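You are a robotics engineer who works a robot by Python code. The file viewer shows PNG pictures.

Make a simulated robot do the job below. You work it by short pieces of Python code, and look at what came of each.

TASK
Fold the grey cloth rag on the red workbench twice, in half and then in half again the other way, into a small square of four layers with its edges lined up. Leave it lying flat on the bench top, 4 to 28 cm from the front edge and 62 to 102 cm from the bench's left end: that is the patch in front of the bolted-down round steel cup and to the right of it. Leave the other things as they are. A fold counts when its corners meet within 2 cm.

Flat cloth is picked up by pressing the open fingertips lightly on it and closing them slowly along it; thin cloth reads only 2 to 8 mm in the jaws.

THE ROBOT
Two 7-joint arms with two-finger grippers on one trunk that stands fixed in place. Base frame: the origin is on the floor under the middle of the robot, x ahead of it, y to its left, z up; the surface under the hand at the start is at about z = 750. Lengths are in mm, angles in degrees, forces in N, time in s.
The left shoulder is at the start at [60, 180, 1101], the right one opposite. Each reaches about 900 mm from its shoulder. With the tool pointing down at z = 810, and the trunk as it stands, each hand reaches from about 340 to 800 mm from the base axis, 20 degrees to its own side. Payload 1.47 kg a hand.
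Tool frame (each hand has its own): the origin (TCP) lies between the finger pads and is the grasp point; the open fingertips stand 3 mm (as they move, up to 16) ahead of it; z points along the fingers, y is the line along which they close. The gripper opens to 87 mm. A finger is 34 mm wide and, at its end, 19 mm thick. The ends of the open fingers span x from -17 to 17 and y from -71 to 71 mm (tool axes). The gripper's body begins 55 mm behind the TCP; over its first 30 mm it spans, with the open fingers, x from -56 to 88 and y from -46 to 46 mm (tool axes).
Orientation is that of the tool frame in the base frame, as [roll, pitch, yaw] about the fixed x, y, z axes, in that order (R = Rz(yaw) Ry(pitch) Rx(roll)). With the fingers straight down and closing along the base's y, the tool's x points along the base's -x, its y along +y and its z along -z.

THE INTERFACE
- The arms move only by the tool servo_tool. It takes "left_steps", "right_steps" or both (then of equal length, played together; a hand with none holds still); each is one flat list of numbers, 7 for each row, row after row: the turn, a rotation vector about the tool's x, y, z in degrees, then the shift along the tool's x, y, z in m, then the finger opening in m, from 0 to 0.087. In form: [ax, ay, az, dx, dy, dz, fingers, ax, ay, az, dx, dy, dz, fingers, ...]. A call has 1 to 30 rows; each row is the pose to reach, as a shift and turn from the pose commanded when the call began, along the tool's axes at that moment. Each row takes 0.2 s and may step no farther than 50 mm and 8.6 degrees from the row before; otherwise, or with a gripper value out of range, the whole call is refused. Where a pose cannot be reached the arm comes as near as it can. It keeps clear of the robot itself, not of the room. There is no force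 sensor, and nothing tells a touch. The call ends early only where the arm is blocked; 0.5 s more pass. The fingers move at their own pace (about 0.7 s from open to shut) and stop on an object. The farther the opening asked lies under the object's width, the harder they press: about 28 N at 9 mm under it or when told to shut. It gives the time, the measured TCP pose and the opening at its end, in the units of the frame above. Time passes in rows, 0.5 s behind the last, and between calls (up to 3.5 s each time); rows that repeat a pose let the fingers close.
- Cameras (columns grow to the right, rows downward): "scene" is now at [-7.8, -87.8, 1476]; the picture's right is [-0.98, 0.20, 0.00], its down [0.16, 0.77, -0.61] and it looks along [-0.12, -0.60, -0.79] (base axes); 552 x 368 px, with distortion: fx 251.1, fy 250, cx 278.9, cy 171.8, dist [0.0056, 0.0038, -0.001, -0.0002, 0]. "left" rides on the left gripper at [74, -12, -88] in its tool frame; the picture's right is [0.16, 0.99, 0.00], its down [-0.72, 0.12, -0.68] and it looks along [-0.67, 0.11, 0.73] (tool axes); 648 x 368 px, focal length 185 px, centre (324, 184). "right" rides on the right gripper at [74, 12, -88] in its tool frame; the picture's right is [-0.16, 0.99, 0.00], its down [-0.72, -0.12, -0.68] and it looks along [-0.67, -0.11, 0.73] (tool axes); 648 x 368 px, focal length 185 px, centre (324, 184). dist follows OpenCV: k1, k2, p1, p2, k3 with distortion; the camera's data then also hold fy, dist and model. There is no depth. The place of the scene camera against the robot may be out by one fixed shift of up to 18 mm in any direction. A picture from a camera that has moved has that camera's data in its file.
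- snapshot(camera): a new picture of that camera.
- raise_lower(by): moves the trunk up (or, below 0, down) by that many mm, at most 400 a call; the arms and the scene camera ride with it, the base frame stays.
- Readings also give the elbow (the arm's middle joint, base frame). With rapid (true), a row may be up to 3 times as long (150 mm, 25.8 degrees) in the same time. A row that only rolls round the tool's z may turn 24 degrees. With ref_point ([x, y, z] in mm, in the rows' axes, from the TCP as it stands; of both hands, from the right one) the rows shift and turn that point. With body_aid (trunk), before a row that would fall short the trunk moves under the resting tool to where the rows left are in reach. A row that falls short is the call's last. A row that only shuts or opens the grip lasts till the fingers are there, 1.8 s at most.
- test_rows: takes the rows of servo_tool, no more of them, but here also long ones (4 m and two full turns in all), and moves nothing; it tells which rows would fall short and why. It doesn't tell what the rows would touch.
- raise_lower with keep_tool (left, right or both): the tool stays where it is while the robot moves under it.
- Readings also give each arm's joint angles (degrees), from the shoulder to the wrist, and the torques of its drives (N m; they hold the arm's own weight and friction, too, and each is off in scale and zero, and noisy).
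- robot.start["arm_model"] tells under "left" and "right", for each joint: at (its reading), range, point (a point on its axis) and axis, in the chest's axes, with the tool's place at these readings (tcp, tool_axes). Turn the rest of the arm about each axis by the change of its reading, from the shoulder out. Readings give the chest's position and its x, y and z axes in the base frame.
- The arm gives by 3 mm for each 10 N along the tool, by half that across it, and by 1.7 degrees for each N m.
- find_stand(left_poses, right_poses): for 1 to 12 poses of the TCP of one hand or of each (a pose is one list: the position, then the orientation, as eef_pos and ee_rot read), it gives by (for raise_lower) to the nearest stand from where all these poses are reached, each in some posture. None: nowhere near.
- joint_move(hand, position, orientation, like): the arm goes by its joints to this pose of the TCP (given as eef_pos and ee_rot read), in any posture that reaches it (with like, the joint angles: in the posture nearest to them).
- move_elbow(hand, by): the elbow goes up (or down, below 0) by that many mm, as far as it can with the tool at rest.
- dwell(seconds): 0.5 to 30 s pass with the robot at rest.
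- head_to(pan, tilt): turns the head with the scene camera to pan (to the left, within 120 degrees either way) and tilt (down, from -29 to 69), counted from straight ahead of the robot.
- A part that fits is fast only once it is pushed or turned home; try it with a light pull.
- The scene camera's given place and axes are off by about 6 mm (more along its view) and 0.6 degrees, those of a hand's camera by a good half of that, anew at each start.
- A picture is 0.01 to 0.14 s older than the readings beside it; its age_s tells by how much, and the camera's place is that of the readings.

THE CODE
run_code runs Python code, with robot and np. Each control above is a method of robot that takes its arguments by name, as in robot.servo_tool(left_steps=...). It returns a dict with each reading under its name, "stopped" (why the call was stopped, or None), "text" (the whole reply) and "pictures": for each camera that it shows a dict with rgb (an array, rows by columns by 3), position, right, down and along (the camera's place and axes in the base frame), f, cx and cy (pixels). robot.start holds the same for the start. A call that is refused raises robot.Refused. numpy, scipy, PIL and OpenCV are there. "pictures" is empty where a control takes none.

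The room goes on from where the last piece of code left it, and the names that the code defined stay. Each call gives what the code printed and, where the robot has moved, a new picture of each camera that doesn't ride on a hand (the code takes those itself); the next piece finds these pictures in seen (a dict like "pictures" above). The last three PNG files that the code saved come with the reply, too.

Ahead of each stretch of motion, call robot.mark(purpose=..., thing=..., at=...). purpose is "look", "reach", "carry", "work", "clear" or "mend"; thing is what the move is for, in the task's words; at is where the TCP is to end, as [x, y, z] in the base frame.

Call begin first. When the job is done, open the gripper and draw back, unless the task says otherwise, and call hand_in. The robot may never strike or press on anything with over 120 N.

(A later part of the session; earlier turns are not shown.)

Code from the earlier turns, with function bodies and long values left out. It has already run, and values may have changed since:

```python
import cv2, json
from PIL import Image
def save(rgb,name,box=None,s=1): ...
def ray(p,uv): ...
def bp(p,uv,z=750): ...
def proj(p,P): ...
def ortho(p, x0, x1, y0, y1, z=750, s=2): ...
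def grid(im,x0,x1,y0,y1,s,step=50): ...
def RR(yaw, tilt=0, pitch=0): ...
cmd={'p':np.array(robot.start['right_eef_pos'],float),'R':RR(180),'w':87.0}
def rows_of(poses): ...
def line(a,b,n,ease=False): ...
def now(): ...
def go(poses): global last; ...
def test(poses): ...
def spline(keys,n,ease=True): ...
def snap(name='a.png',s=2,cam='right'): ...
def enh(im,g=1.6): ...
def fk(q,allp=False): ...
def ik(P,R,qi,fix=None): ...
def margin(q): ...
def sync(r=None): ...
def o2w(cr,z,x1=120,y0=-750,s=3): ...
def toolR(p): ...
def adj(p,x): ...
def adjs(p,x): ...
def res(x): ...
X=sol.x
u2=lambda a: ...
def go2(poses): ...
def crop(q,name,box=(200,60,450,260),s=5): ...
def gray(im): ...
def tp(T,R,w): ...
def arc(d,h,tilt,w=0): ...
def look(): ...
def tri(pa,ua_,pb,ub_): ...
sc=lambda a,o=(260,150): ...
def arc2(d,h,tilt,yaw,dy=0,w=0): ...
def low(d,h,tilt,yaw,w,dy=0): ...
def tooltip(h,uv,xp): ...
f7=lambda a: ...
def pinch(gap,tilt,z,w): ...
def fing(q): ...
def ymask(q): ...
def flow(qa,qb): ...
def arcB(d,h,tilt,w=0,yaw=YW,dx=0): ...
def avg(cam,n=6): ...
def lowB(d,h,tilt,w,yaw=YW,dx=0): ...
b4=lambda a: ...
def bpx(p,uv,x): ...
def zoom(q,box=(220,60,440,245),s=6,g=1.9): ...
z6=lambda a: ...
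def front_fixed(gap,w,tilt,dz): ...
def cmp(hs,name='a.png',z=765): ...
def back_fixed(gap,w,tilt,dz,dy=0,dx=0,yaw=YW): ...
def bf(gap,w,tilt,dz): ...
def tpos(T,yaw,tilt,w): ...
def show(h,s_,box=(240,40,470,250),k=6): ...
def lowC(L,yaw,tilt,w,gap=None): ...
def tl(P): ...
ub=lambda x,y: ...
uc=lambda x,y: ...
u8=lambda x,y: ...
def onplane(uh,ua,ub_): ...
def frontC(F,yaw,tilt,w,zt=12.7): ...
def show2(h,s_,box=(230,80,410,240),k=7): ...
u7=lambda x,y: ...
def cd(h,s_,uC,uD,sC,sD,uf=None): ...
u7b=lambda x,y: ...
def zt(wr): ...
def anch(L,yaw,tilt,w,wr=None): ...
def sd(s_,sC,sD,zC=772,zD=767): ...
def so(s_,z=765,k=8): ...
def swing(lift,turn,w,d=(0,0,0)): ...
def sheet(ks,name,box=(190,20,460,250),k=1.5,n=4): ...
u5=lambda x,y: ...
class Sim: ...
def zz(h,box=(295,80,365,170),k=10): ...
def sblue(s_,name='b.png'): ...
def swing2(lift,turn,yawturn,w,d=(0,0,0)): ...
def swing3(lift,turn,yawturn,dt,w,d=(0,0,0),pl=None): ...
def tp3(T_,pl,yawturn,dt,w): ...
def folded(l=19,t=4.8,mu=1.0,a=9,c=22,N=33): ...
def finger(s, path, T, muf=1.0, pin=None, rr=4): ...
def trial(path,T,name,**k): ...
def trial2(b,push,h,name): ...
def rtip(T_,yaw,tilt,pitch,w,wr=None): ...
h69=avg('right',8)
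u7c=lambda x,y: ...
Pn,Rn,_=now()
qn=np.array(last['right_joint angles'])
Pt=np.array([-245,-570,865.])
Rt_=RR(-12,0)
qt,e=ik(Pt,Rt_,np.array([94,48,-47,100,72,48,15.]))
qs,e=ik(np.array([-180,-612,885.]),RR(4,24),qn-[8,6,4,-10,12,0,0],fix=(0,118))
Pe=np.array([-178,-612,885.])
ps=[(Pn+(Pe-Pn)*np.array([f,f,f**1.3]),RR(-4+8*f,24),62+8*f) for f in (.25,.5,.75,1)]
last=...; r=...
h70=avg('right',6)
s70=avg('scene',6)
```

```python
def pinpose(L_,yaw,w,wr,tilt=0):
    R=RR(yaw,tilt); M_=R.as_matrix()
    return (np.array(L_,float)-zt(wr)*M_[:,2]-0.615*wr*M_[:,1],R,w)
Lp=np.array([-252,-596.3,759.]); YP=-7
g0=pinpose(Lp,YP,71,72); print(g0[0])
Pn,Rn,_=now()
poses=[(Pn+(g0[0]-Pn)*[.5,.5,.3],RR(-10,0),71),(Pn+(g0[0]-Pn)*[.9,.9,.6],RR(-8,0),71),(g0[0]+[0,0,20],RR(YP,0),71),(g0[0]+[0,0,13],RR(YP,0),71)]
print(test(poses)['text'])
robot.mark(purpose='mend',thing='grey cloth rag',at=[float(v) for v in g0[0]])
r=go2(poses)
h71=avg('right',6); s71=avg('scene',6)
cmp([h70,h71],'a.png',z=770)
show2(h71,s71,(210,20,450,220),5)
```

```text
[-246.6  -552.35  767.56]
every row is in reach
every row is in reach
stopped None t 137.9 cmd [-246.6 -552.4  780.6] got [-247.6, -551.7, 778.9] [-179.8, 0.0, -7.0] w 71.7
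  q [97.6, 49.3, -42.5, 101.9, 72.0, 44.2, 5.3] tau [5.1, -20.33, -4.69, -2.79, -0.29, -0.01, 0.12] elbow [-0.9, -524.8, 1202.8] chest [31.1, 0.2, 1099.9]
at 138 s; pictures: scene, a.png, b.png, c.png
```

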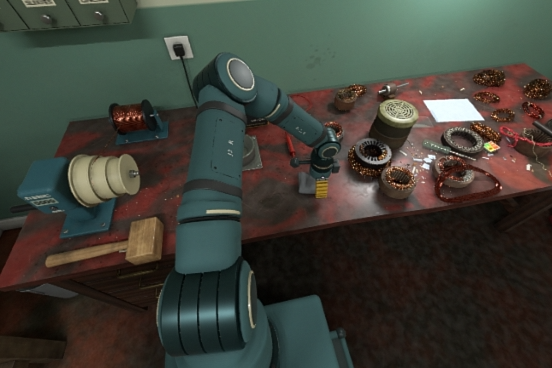

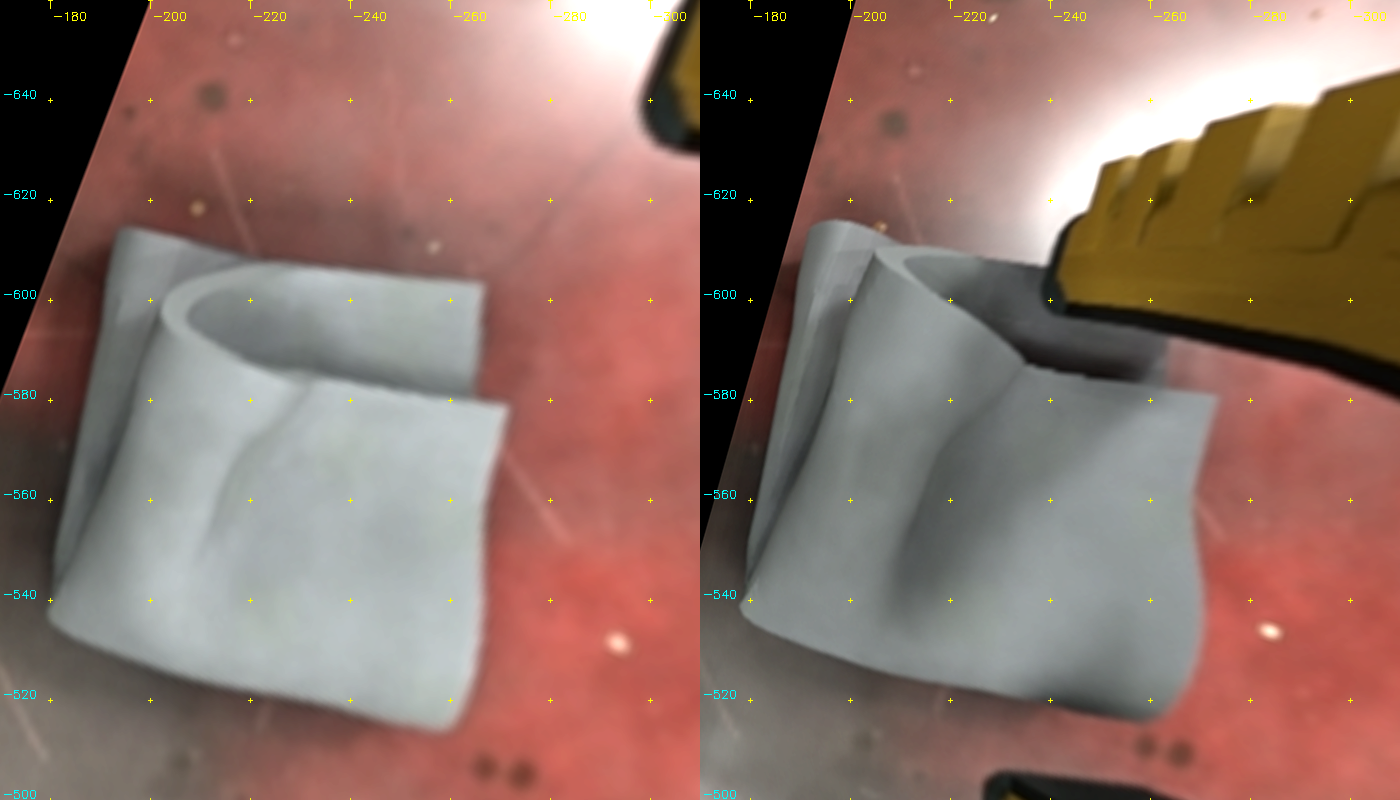

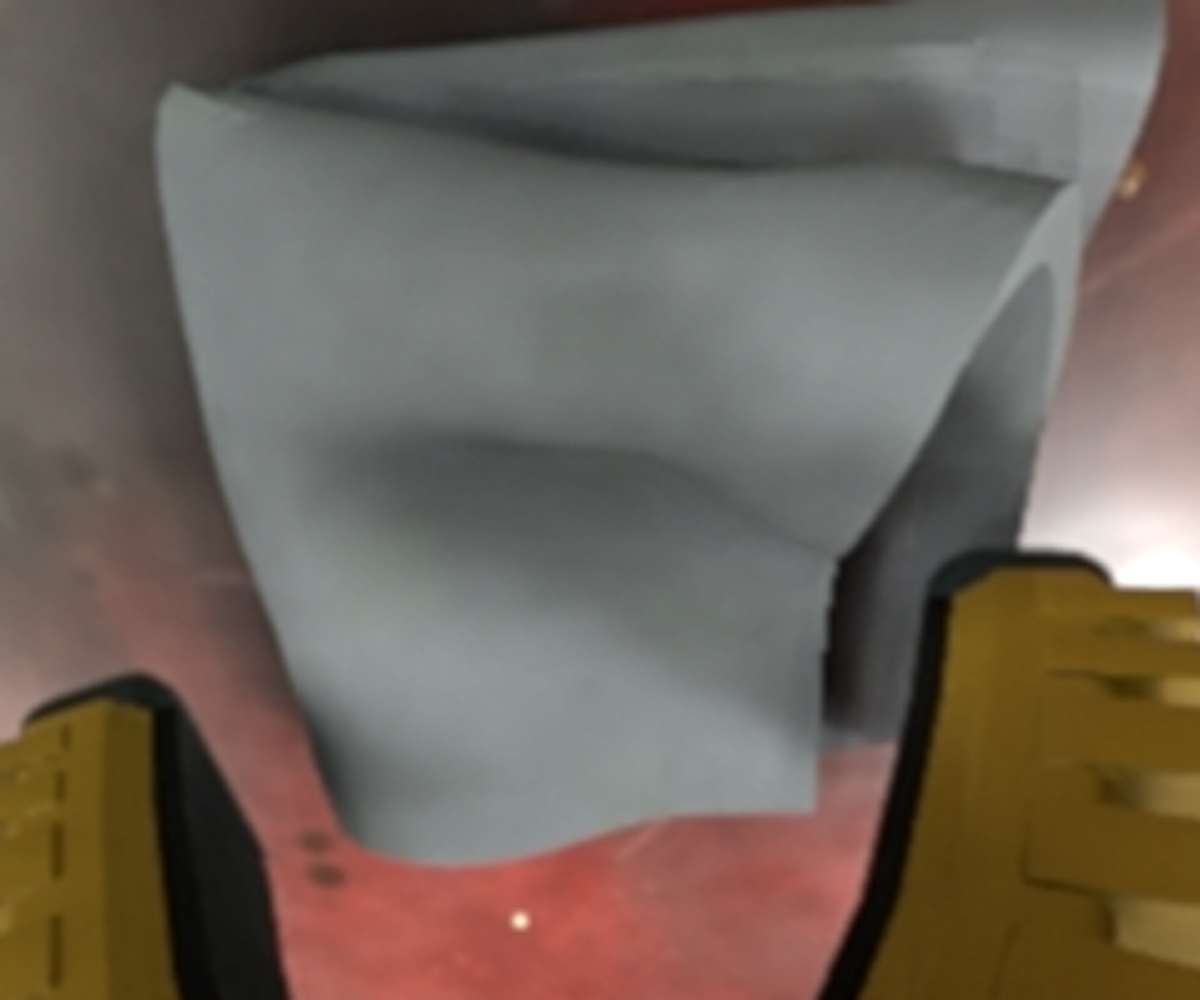

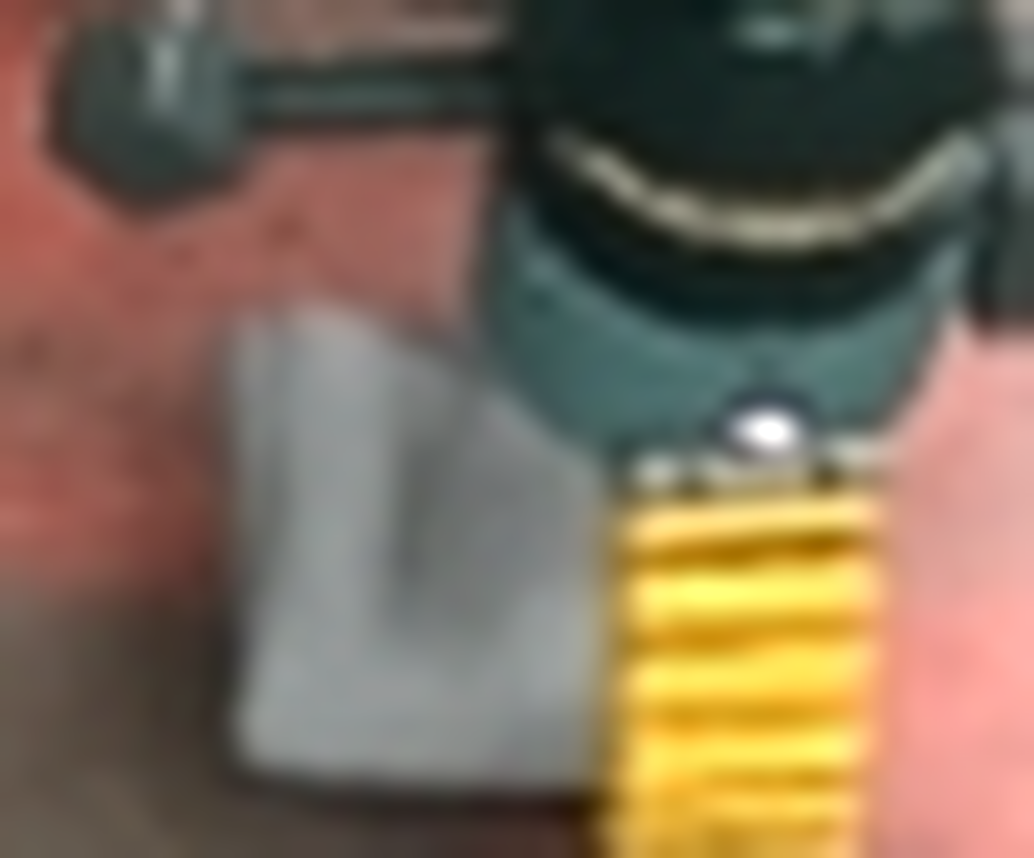

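```python
Lp=np.array([-251,-597,759.5])
poses=[pinpose(Lp+[0,0,5],YP,71,72),pinpose(Lp,YP,71,72),pinpose(Lp,YP,66,71.5),pinpose(Lp,YP,61,67.4),pinpose(Lp,YP,56,62.4),pinpose(Lp,YP,52,57.4),pinpose(Lp,YP,49,53.4),pinpose(Lp,YP,49,50.4)]
robot.mark(purpose='mend',thing='grey cloth rag',at=[float(v) for v in poses[-1][0]])
r=go2(poses)
h72=avg('right',6); s72=avg('scene',6)
cmp([h71,h72],'a.png',z=770)
show2(h72,s72,(210,40,450,240),5)
```

```text
stopped None t 141.0 cmd [-247.2 -566.2  773.2] got [-248.5, -566.5, 773.4] [179.9, 0.0, -6.9] w 49.6
  q [97.4, 50.6, -42.2, 99.1, 71.5, 44.6, 7.6] tau [4.35, -21.06, -4.69, -2.86, -0.32, 0.03, 0.14] elbow [-6.4, -526.2, 1193.1] chest [31.1, 0.3, 1099.9]
at 141 s; pictures: scene, a.png, b.png, c.png
```

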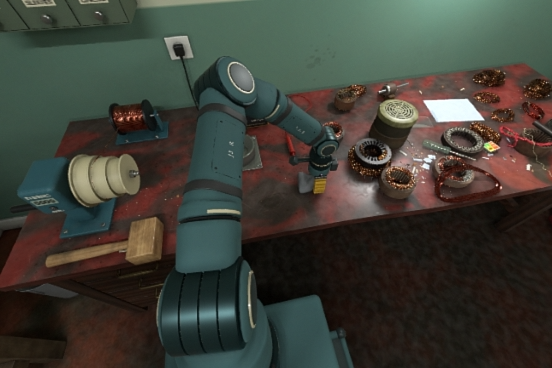

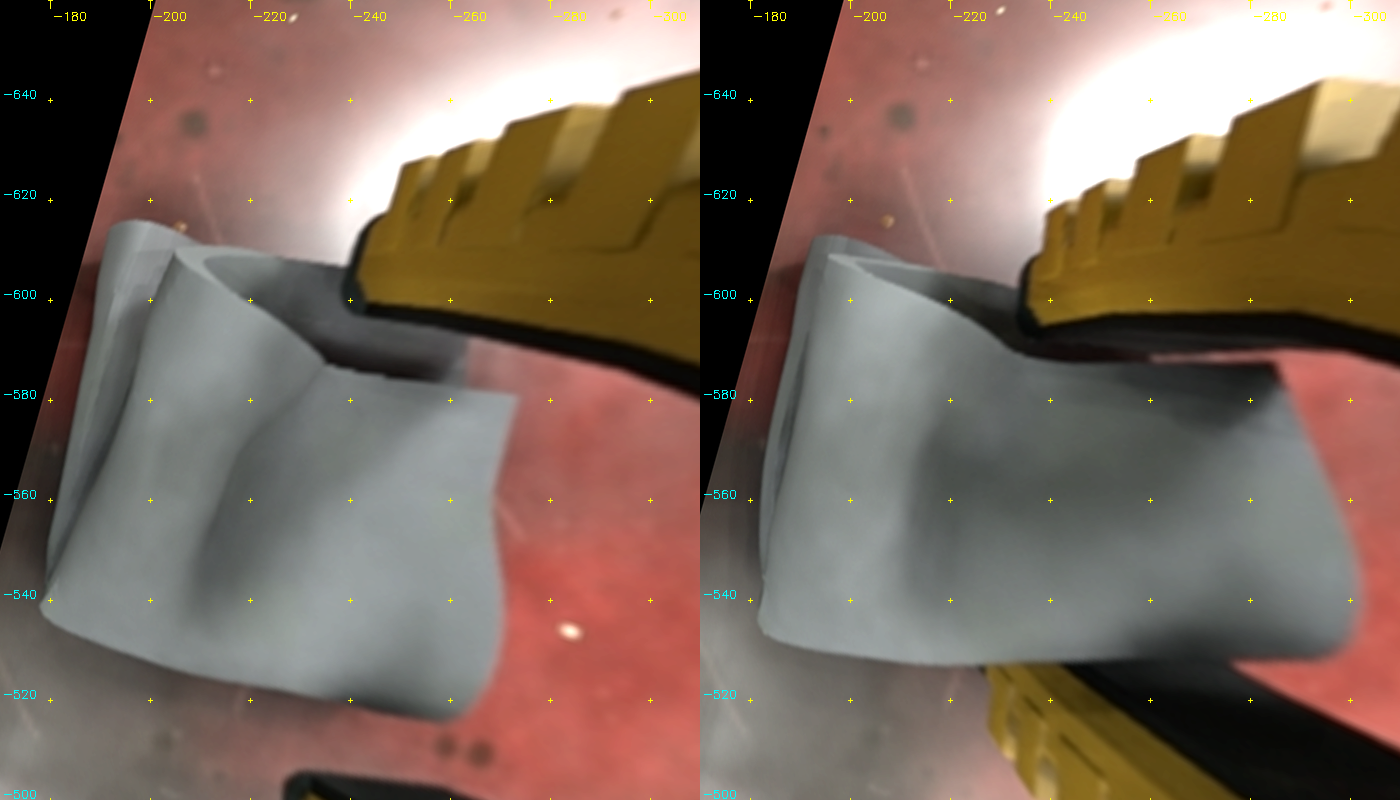

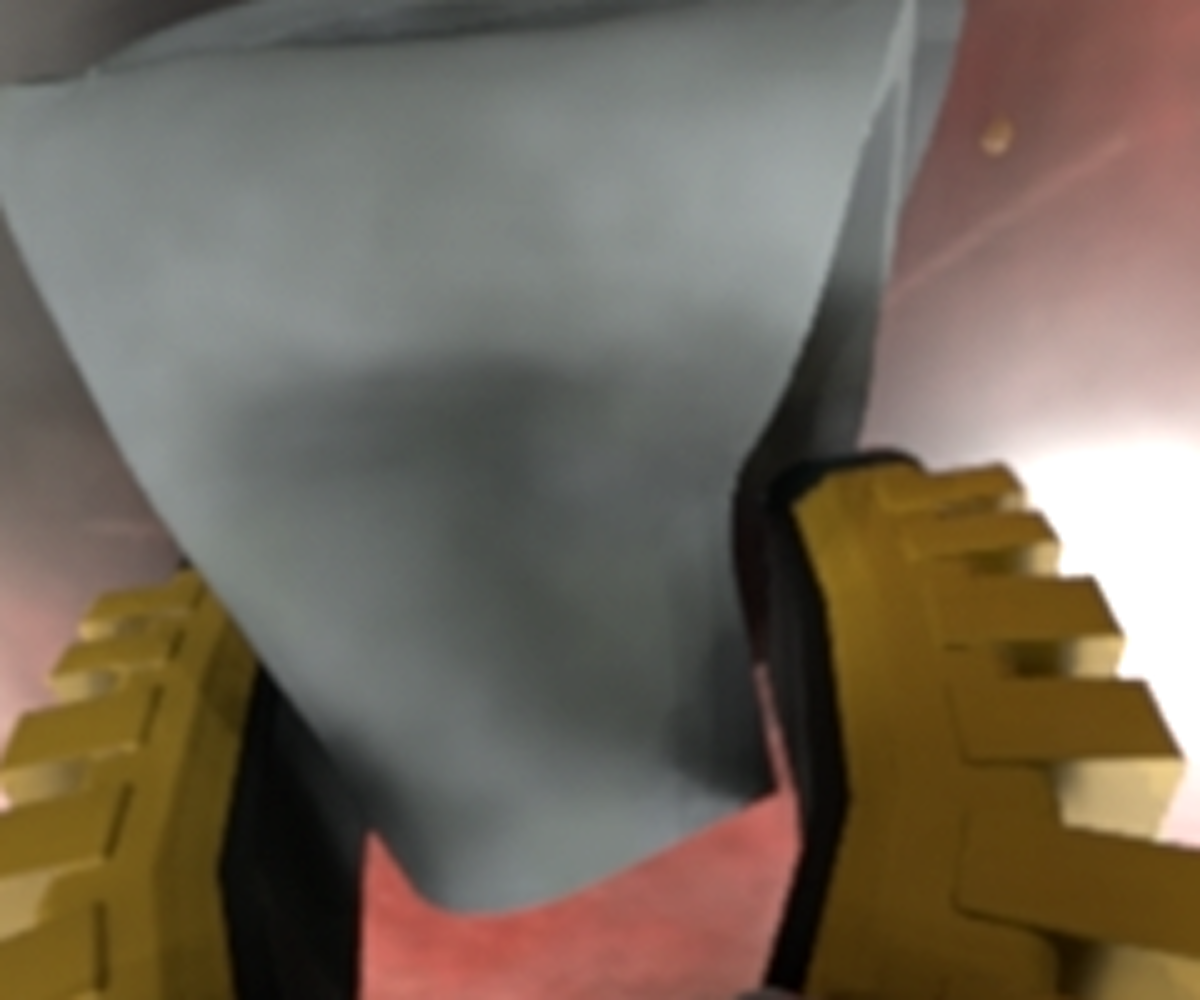

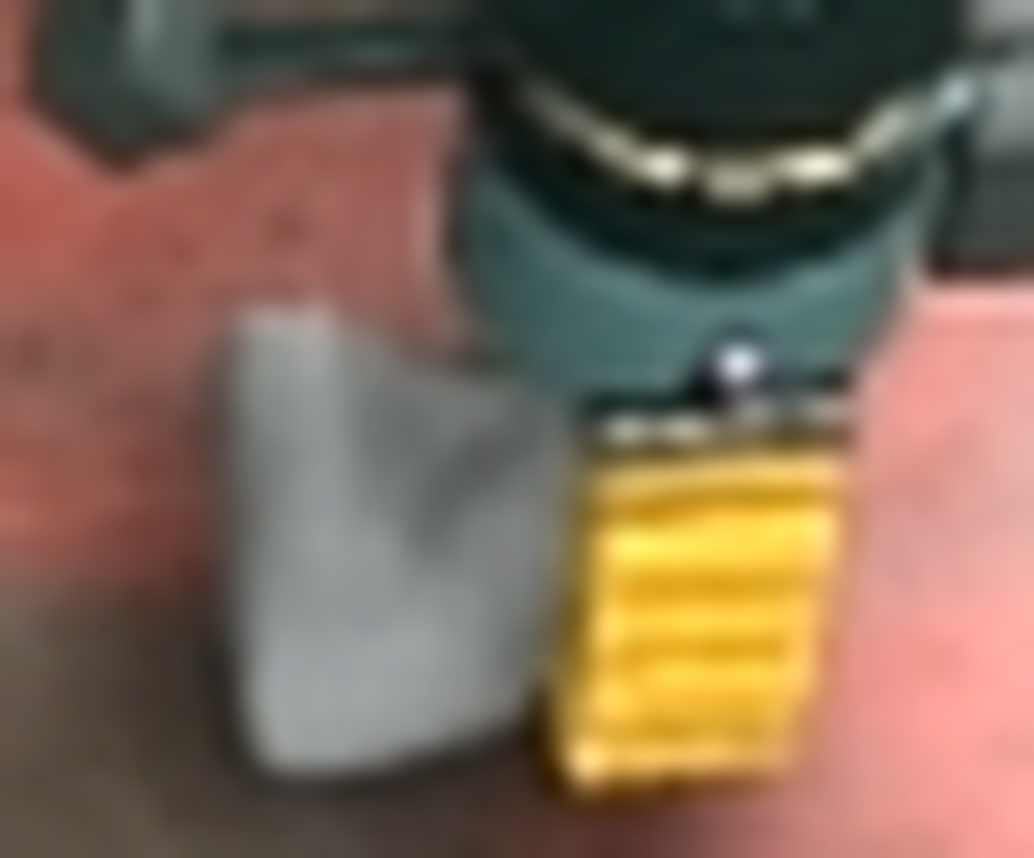

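```python
poses=[pinpose(Lp,YP,54,50.4),pinpose(Lp,YP,59,54.5),pinpose(Lp,YP,64,59.5),pinpose(Lp,YP,68,64.5),pinpose(Lp,YP,68,68.5)]
robot.mark(purpose='mend',thing='grey cloth rag',at=[float(v) for v in poses[-1][0]])
r=go2(poses)
h73=avg('right',4)
Pn,Rn,_=now()
poses=[(Pn+[0,-1,8],Rn,68),(Pn+[0,-3,22],Rn,68),(Pn+[2,-10,38],RR(YP,4),68),(Pn+[6,-25,48],RR(YP,11),66),(Pn+[10,-42,50],RR(YP,18),64),(Pn+[12,-54,48],RR(YP,24),62)]
print(test(poses)['text'])
robot.mark(purpose='clear',thing='grey cloth rag',at=[float(v) for v in poses[-1][0]])
r=go2(poses)
h74=avg('right',8); s74=avg('scene',24)
cmp([h73,h74],'a.png',z=770)
show2(h74,s74,(220,30,400,190),7)
```

```text
stopped None t 142.3 cmd [-245.9 -555.2  769.1] got [-246.1, -554.8, 770.3] [179.8, 0.0, -6.8] w 69.4
  q [98.0, 50.3, -41.4, 101.0, 72.9, 43.5, 4.9] tau [4.76, -21.1, -4.58, -2.31, -0.35, 0.04, 0.14] elbow [-3.2, -527.8, 1199.0] chest [31.1, 0.2, 1099.9]
every row is in reach
every row is in reach
stopped None t 144.1 cmd [-233.9 -609.2  817.1] got [-234.1, -608.7, 818.8] [-156.1, 0.1, -6.8] w 63.7
  q [91.9, 58.7, -53.9, 75.4, 45.6, 73.4, 38.4] tau [4.43, -23.81, -5.85, -2.86, -0.72, 0.29, 0.13] elbow [17.9, -540.7, 1148.3] chest [31.1, 0.2, 1099.8]
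at 144 s; pictures: scene, a.png, b.png, c.png
```

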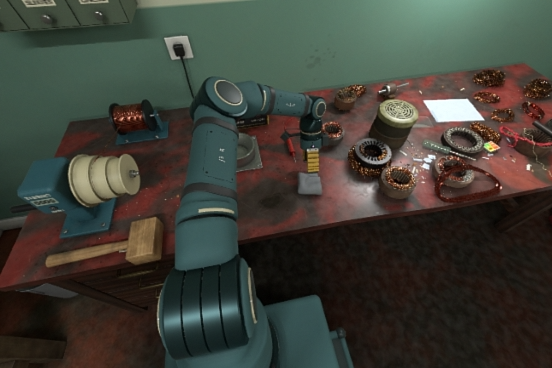

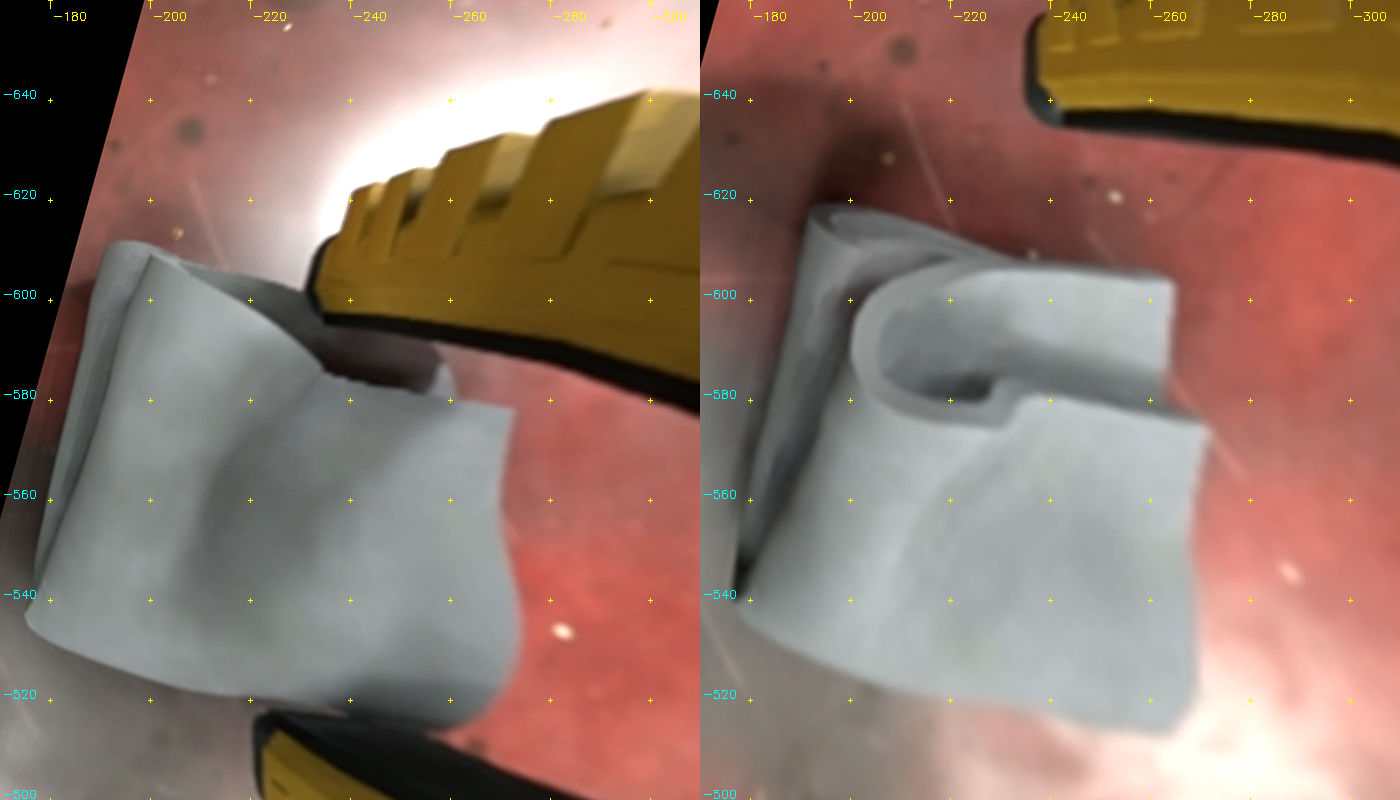

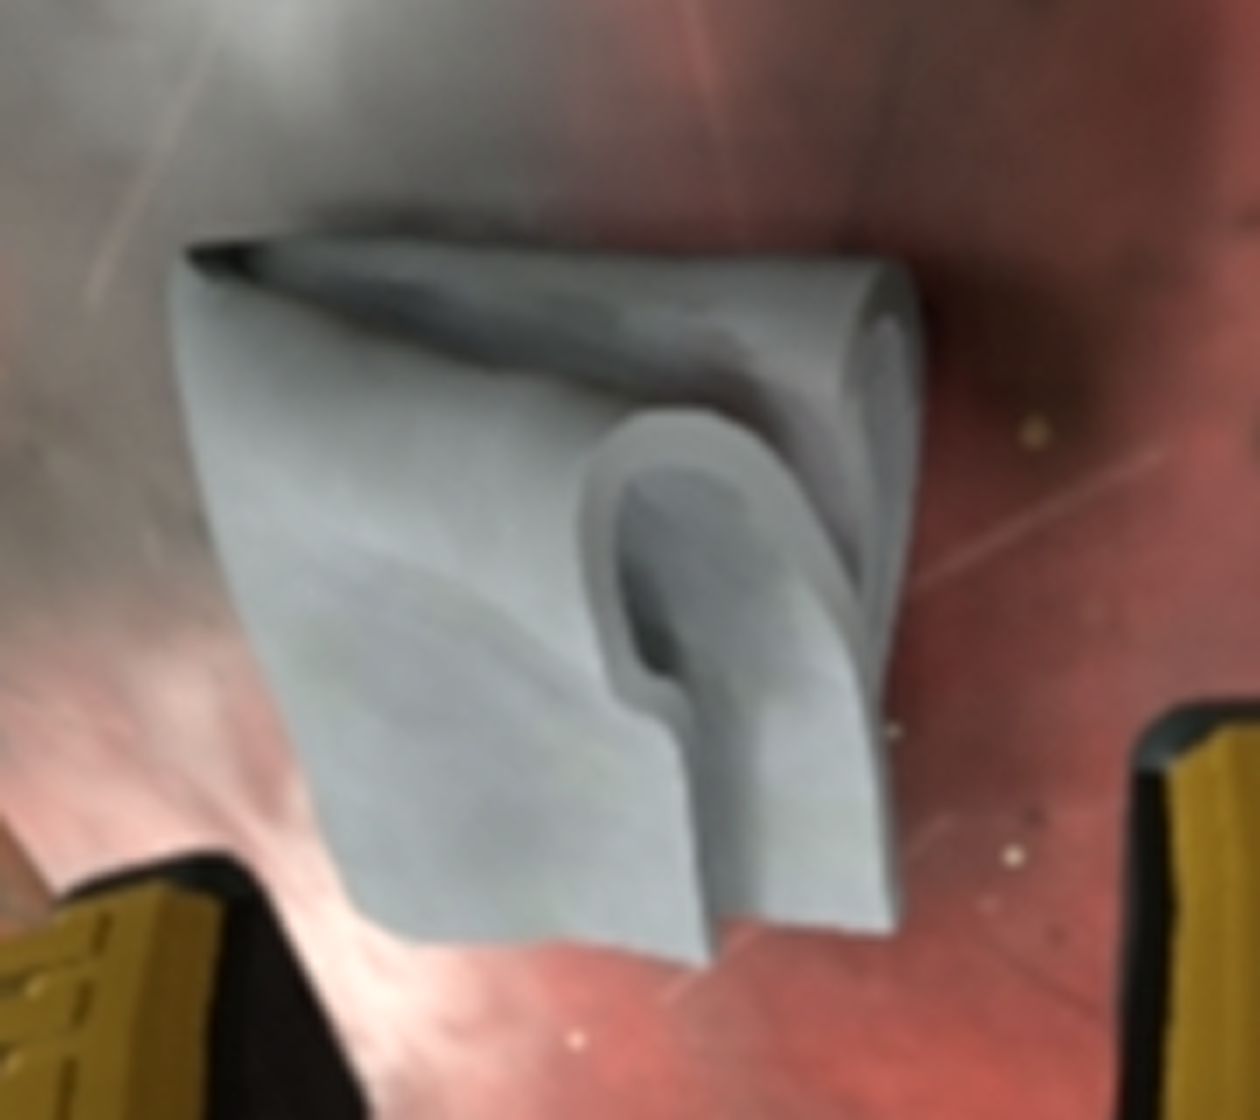

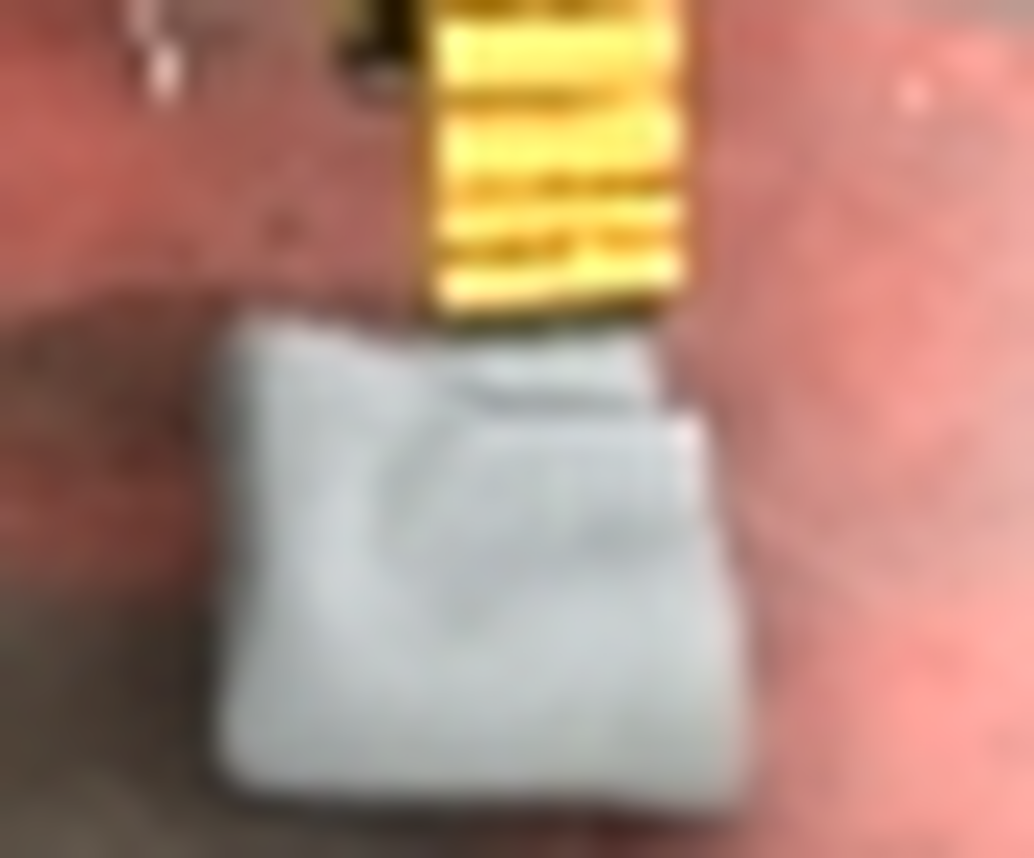

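```python
import inspect
h75=avg('right',6); s75=avg('scene',6)
show2(h75,s75,(220,30,400,190),7)
print(now())
```

```text
(array([-233.87, -609.19,  817.11]), Rotation.from_matrix(array([[ 0.99, -0.11,  0.05],
                            [-0.12, -0.91,  0.4 ],
                            [-0.  , -0.41, -0.91]])), 62)
at 144 s; pictures: b.png, c.png
```

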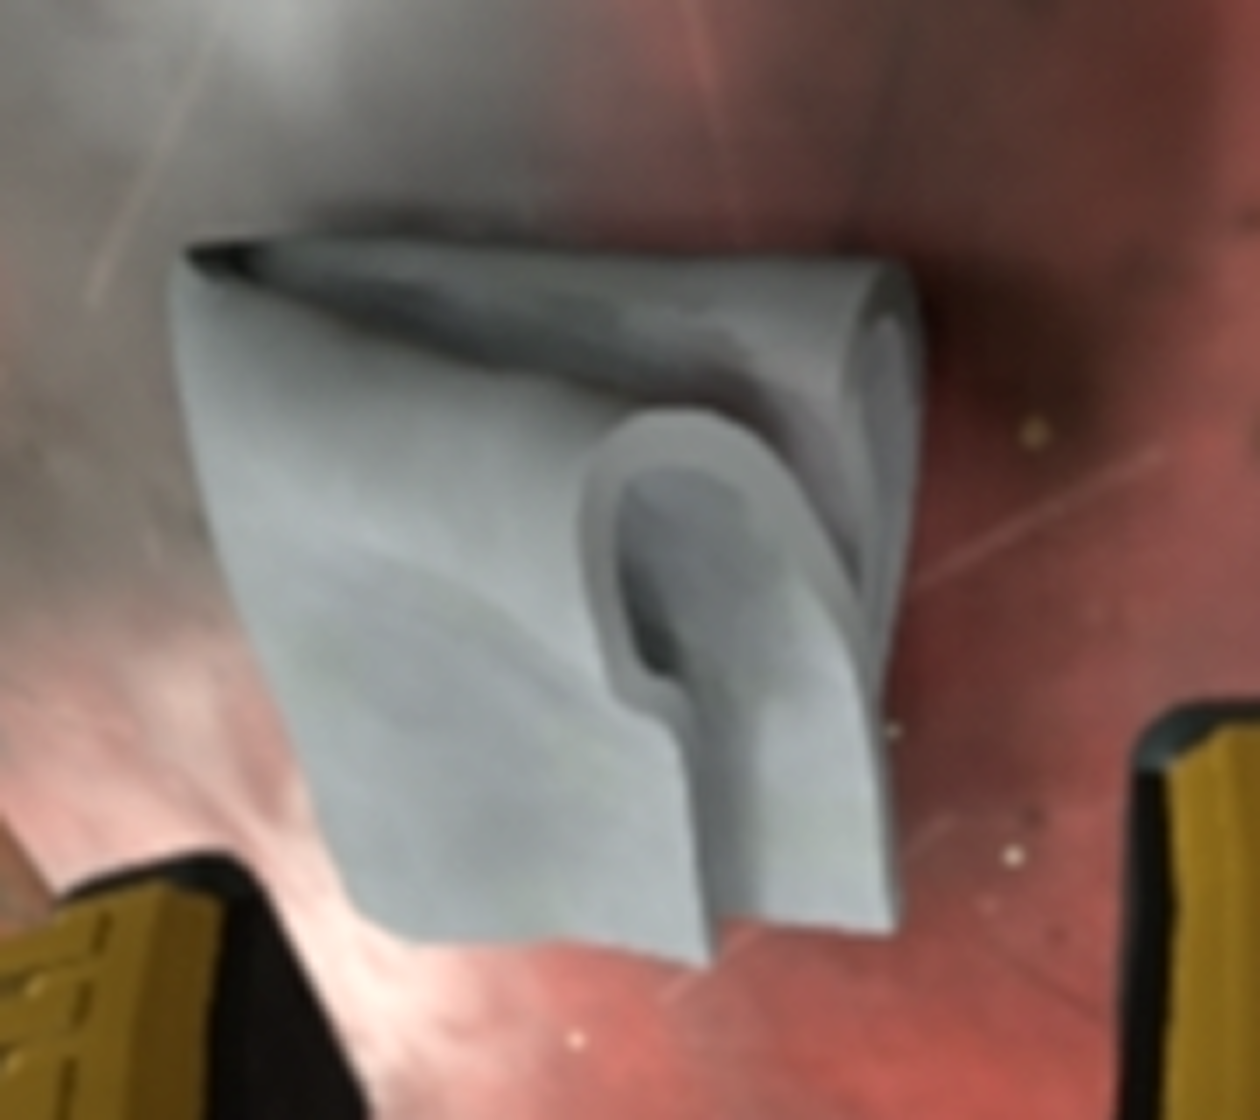

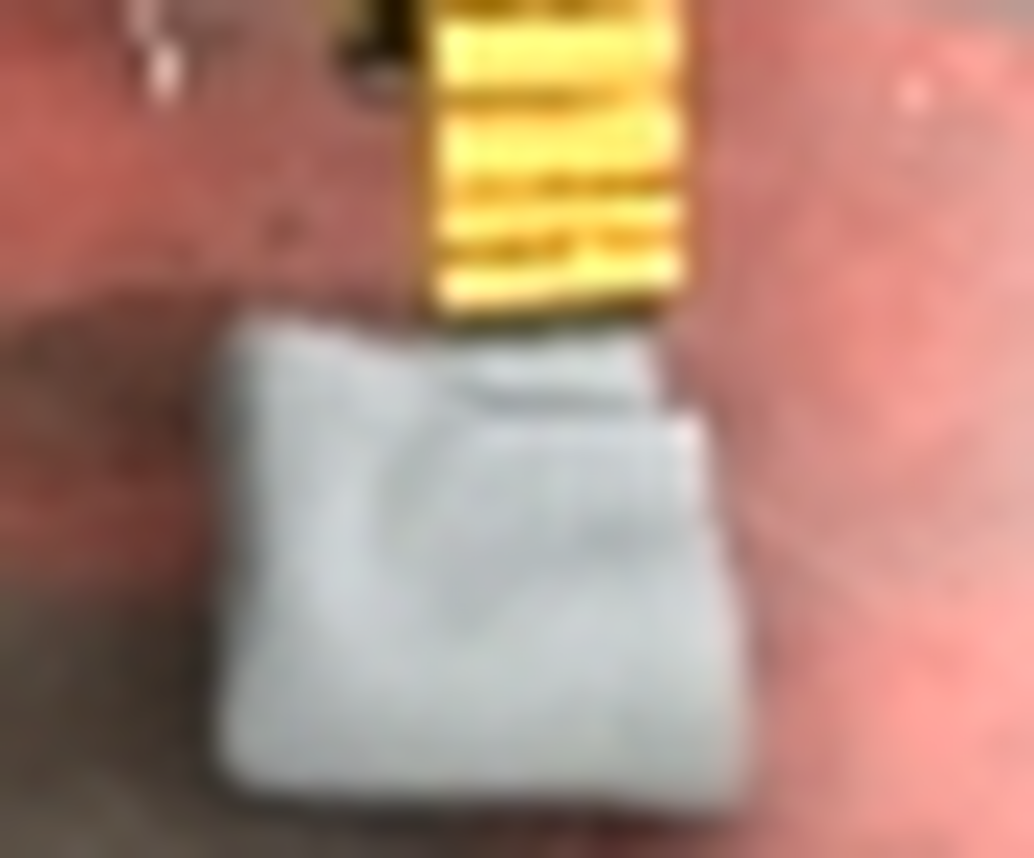

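```python
C_,D_=cd(h75,s75,(708,965),(893,933),(705,412),(652,330),u7c)
H_=adj(h75,X)
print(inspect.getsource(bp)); 
for z in (768,772,776,780):
    print(z,'C',bp(H_,*u7c(708,965),z).round(1),'D',bp(H_,*u7c(893,933),z).round(1))
cmp([h69,h75],'a.png',z=772)
Image.fromarray(so(s75,772)).save('b.png')
Image.fromarray(cv2.resize(s75['rgb'],None,fx=2.5,fy=2.5,interpolation=cv2.INTER_CUBIC)).save('c.png')
```

```text
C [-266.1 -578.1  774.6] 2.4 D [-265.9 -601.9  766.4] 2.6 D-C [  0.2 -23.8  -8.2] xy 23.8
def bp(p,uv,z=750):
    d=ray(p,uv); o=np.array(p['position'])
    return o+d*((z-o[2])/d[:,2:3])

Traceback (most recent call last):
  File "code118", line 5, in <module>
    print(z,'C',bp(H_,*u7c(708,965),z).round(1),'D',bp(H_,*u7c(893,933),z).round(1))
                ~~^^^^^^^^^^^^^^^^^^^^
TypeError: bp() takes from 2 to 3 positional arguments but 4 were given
at 144 s; pictures: none, as the robot has not moved
```

```python
for z in (768,772,776,780):
    print(z,'C',bp(H_,u7c(708,965),z).round(1),'D',bp(H_,u7c(893,933),z).round(1))
cmp([h69,h75],'a.png',z=772)
Image.fromarray(so(s75,772)).save('b.png')
Image.fromarray(cv2.resize(s75['rgb'],None,fx=2.5,fy=2.5,interpolation=cv2.INTER_CUBIC)).save('c.png')
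```

```text
768 C [[-273.  -573.3  768. ]] D [[-266.2 -602.7  768. ]]
772 C [[-269.7 -576.2  772. ]] D [[-263.2 -604.7  772. ]]
776 C [[-266.4 -579.1  776. ]] D [[-260.1 -606.6  776. ]]
780 C [[-263.1 -581.9  780. ]] D [[-257.  -608.5  780. ]]
at 144 s; pictures: a.png, b.png, c.png
```

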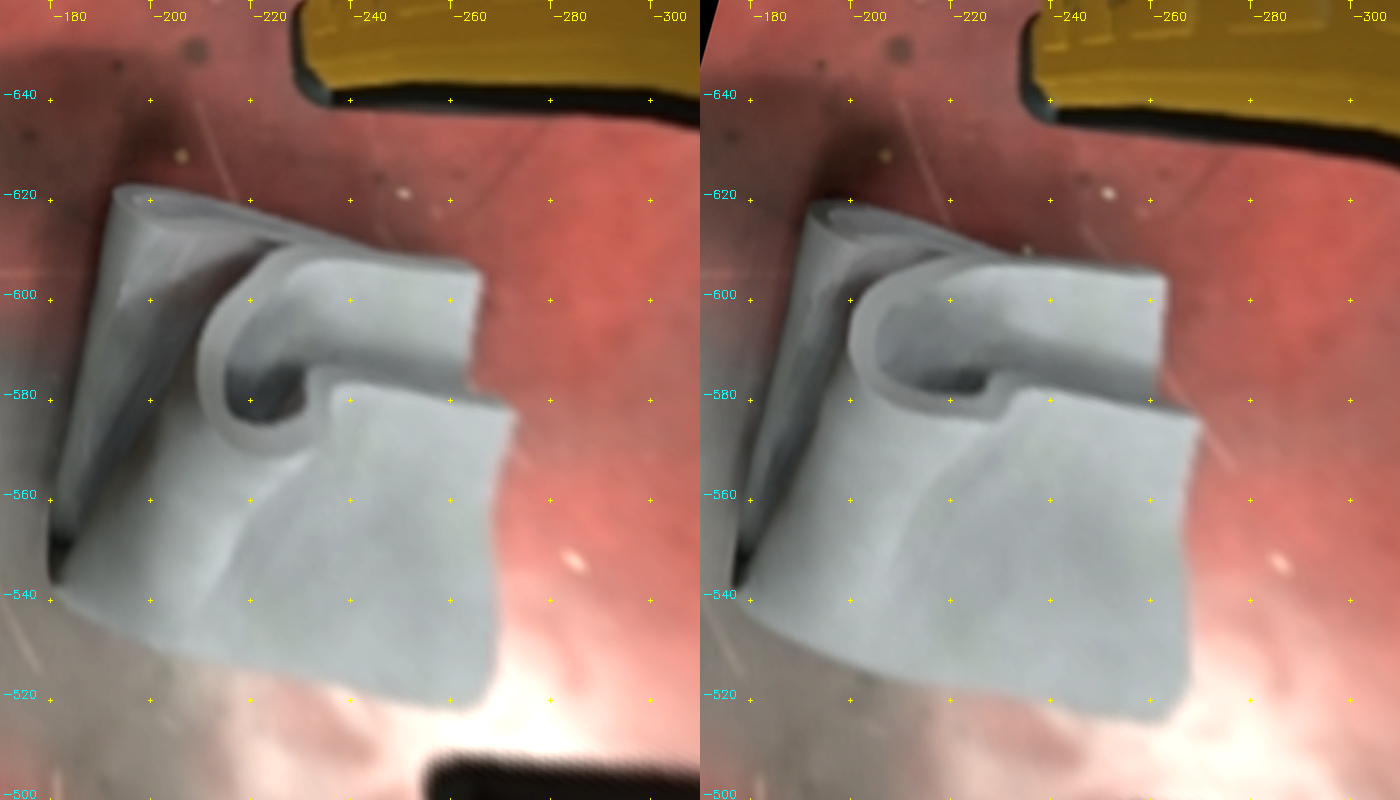

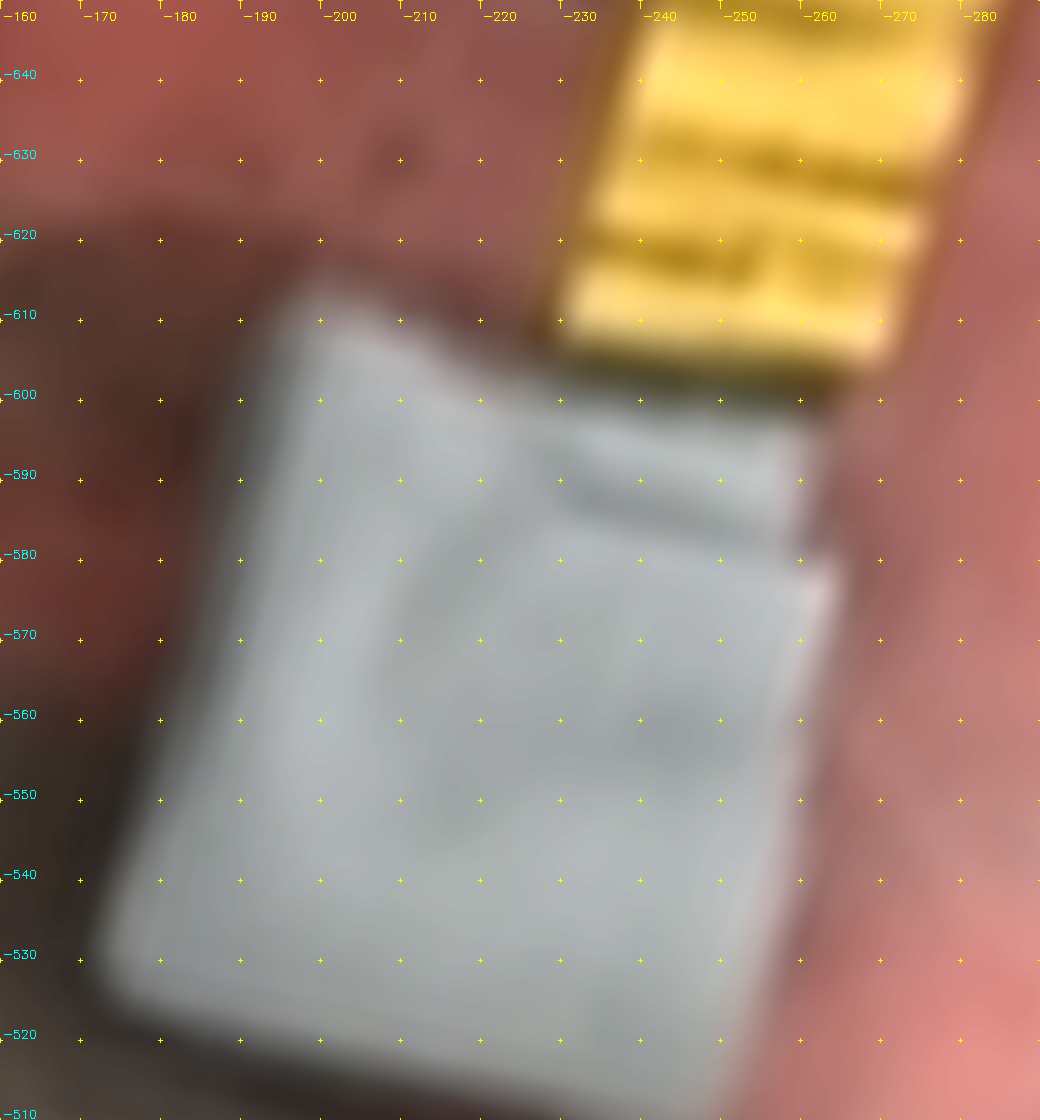

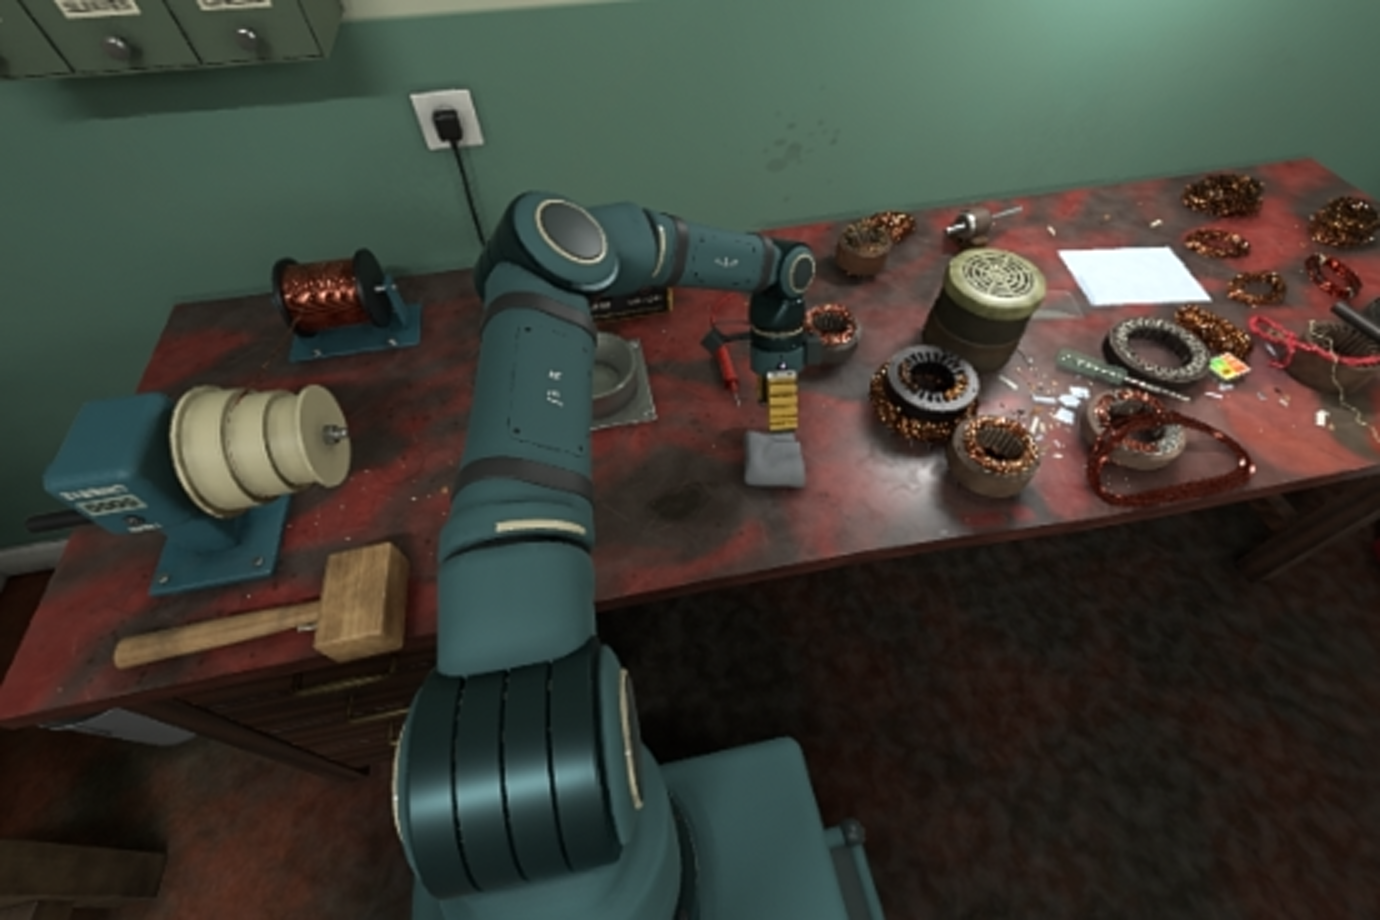

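```python
names=[f'h{i}' for i in range(1,76) if f'h{i}' in globals()]
print(names)
import math
def crop_on(h,P,half=85,size=300):
    # virtual pinhole view aimed at P
    o=np.array(h['position']); d=np.array(P,float)-o; dist=np.linalg.norm(d); d/=dist
    up=np.array([0,0,1.]); r=np.cross(d,up); r/=np.linalg.norm(r); dn=np.cross(d,r)
    u=np.linspace(-half,half,size); U,V=np.meshgrid(u,u)
    D=d*dist+U[...,None]*r+V[...,None]*dn
    x=D@np.array(h['right']); y=D@np.array(h['down']); z=D@np.array(h['along'])
    z=np.maximum(z,1e-3)
    return cv2.remap(h['rgb'],(h['cx']+h['f']*x/z).astype(np.float32),(h['cy']+h['f']*y/z).astype(np.float32),cv2.INTER_CUBIC)
def mont(ns,name,P=(-228,-570,768),cols=5,half=85,size=300):
    ims=[]
    for n in ns:
        h=globals()[n]; im=enh(crop_on(h,P,half,size),1.3).copy()
        cv2.putText(im,n+' '+str(np.round(h['position']).astype(int)),(3,14),cv2.FONT_HERSHEY_SIMPLEX,0.45,(255,255,0),1); ims.append(im)
    while len(ims)%cols: ims.append(np.zeros_like(ims[0]))
    Image.fromarray(np.vstack([np.hstack(ims[i:i+cols]) for i in range(0,len(ims),cols)])).save(name)
ns=[n for n in names if int(n[1:])>=16]
mont(ns[:20],'a.png'); mont(ns[20:40],'b.png'); mont(ns[40:],'c.png')
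```

```text
['h1', 'h2', 'h3', 'h4', 'h5', 'h6', 'h7', 'h8', 'h9', 'h10', 'h11', 'h12', 'h13', 'h14', 'h15', 'h16', 'h17', 'h18', 'h19', 'h20', 'h21', 'h22', 'h23', 'h24', 'h25', 'h26', 'h27', 'h28', 'h29', 'h30', 'h31', 'h32', 'h33', 'h34', 'h35', 'h36', 'h37', 'h38', 'h39', 'h40', 'h41', 'h42', 'h43', 'h44', 'h45', 'h46', 'h47', 'h48', 'h49', 'h50', 'h51', 'h52', 'h53', 'h54', 'h55', 'h56', 'h57', 'h58', 'h59', 'h60', 'h61', 'h62', 'h63', 'h64', 'h65', 'h66', 'h67', 'h68', 'h69', 'h70', 'h71', 'h72', 'h73', 'h74', 'h75']
at 144 s; pictures: a.png, b.png, c.png
```

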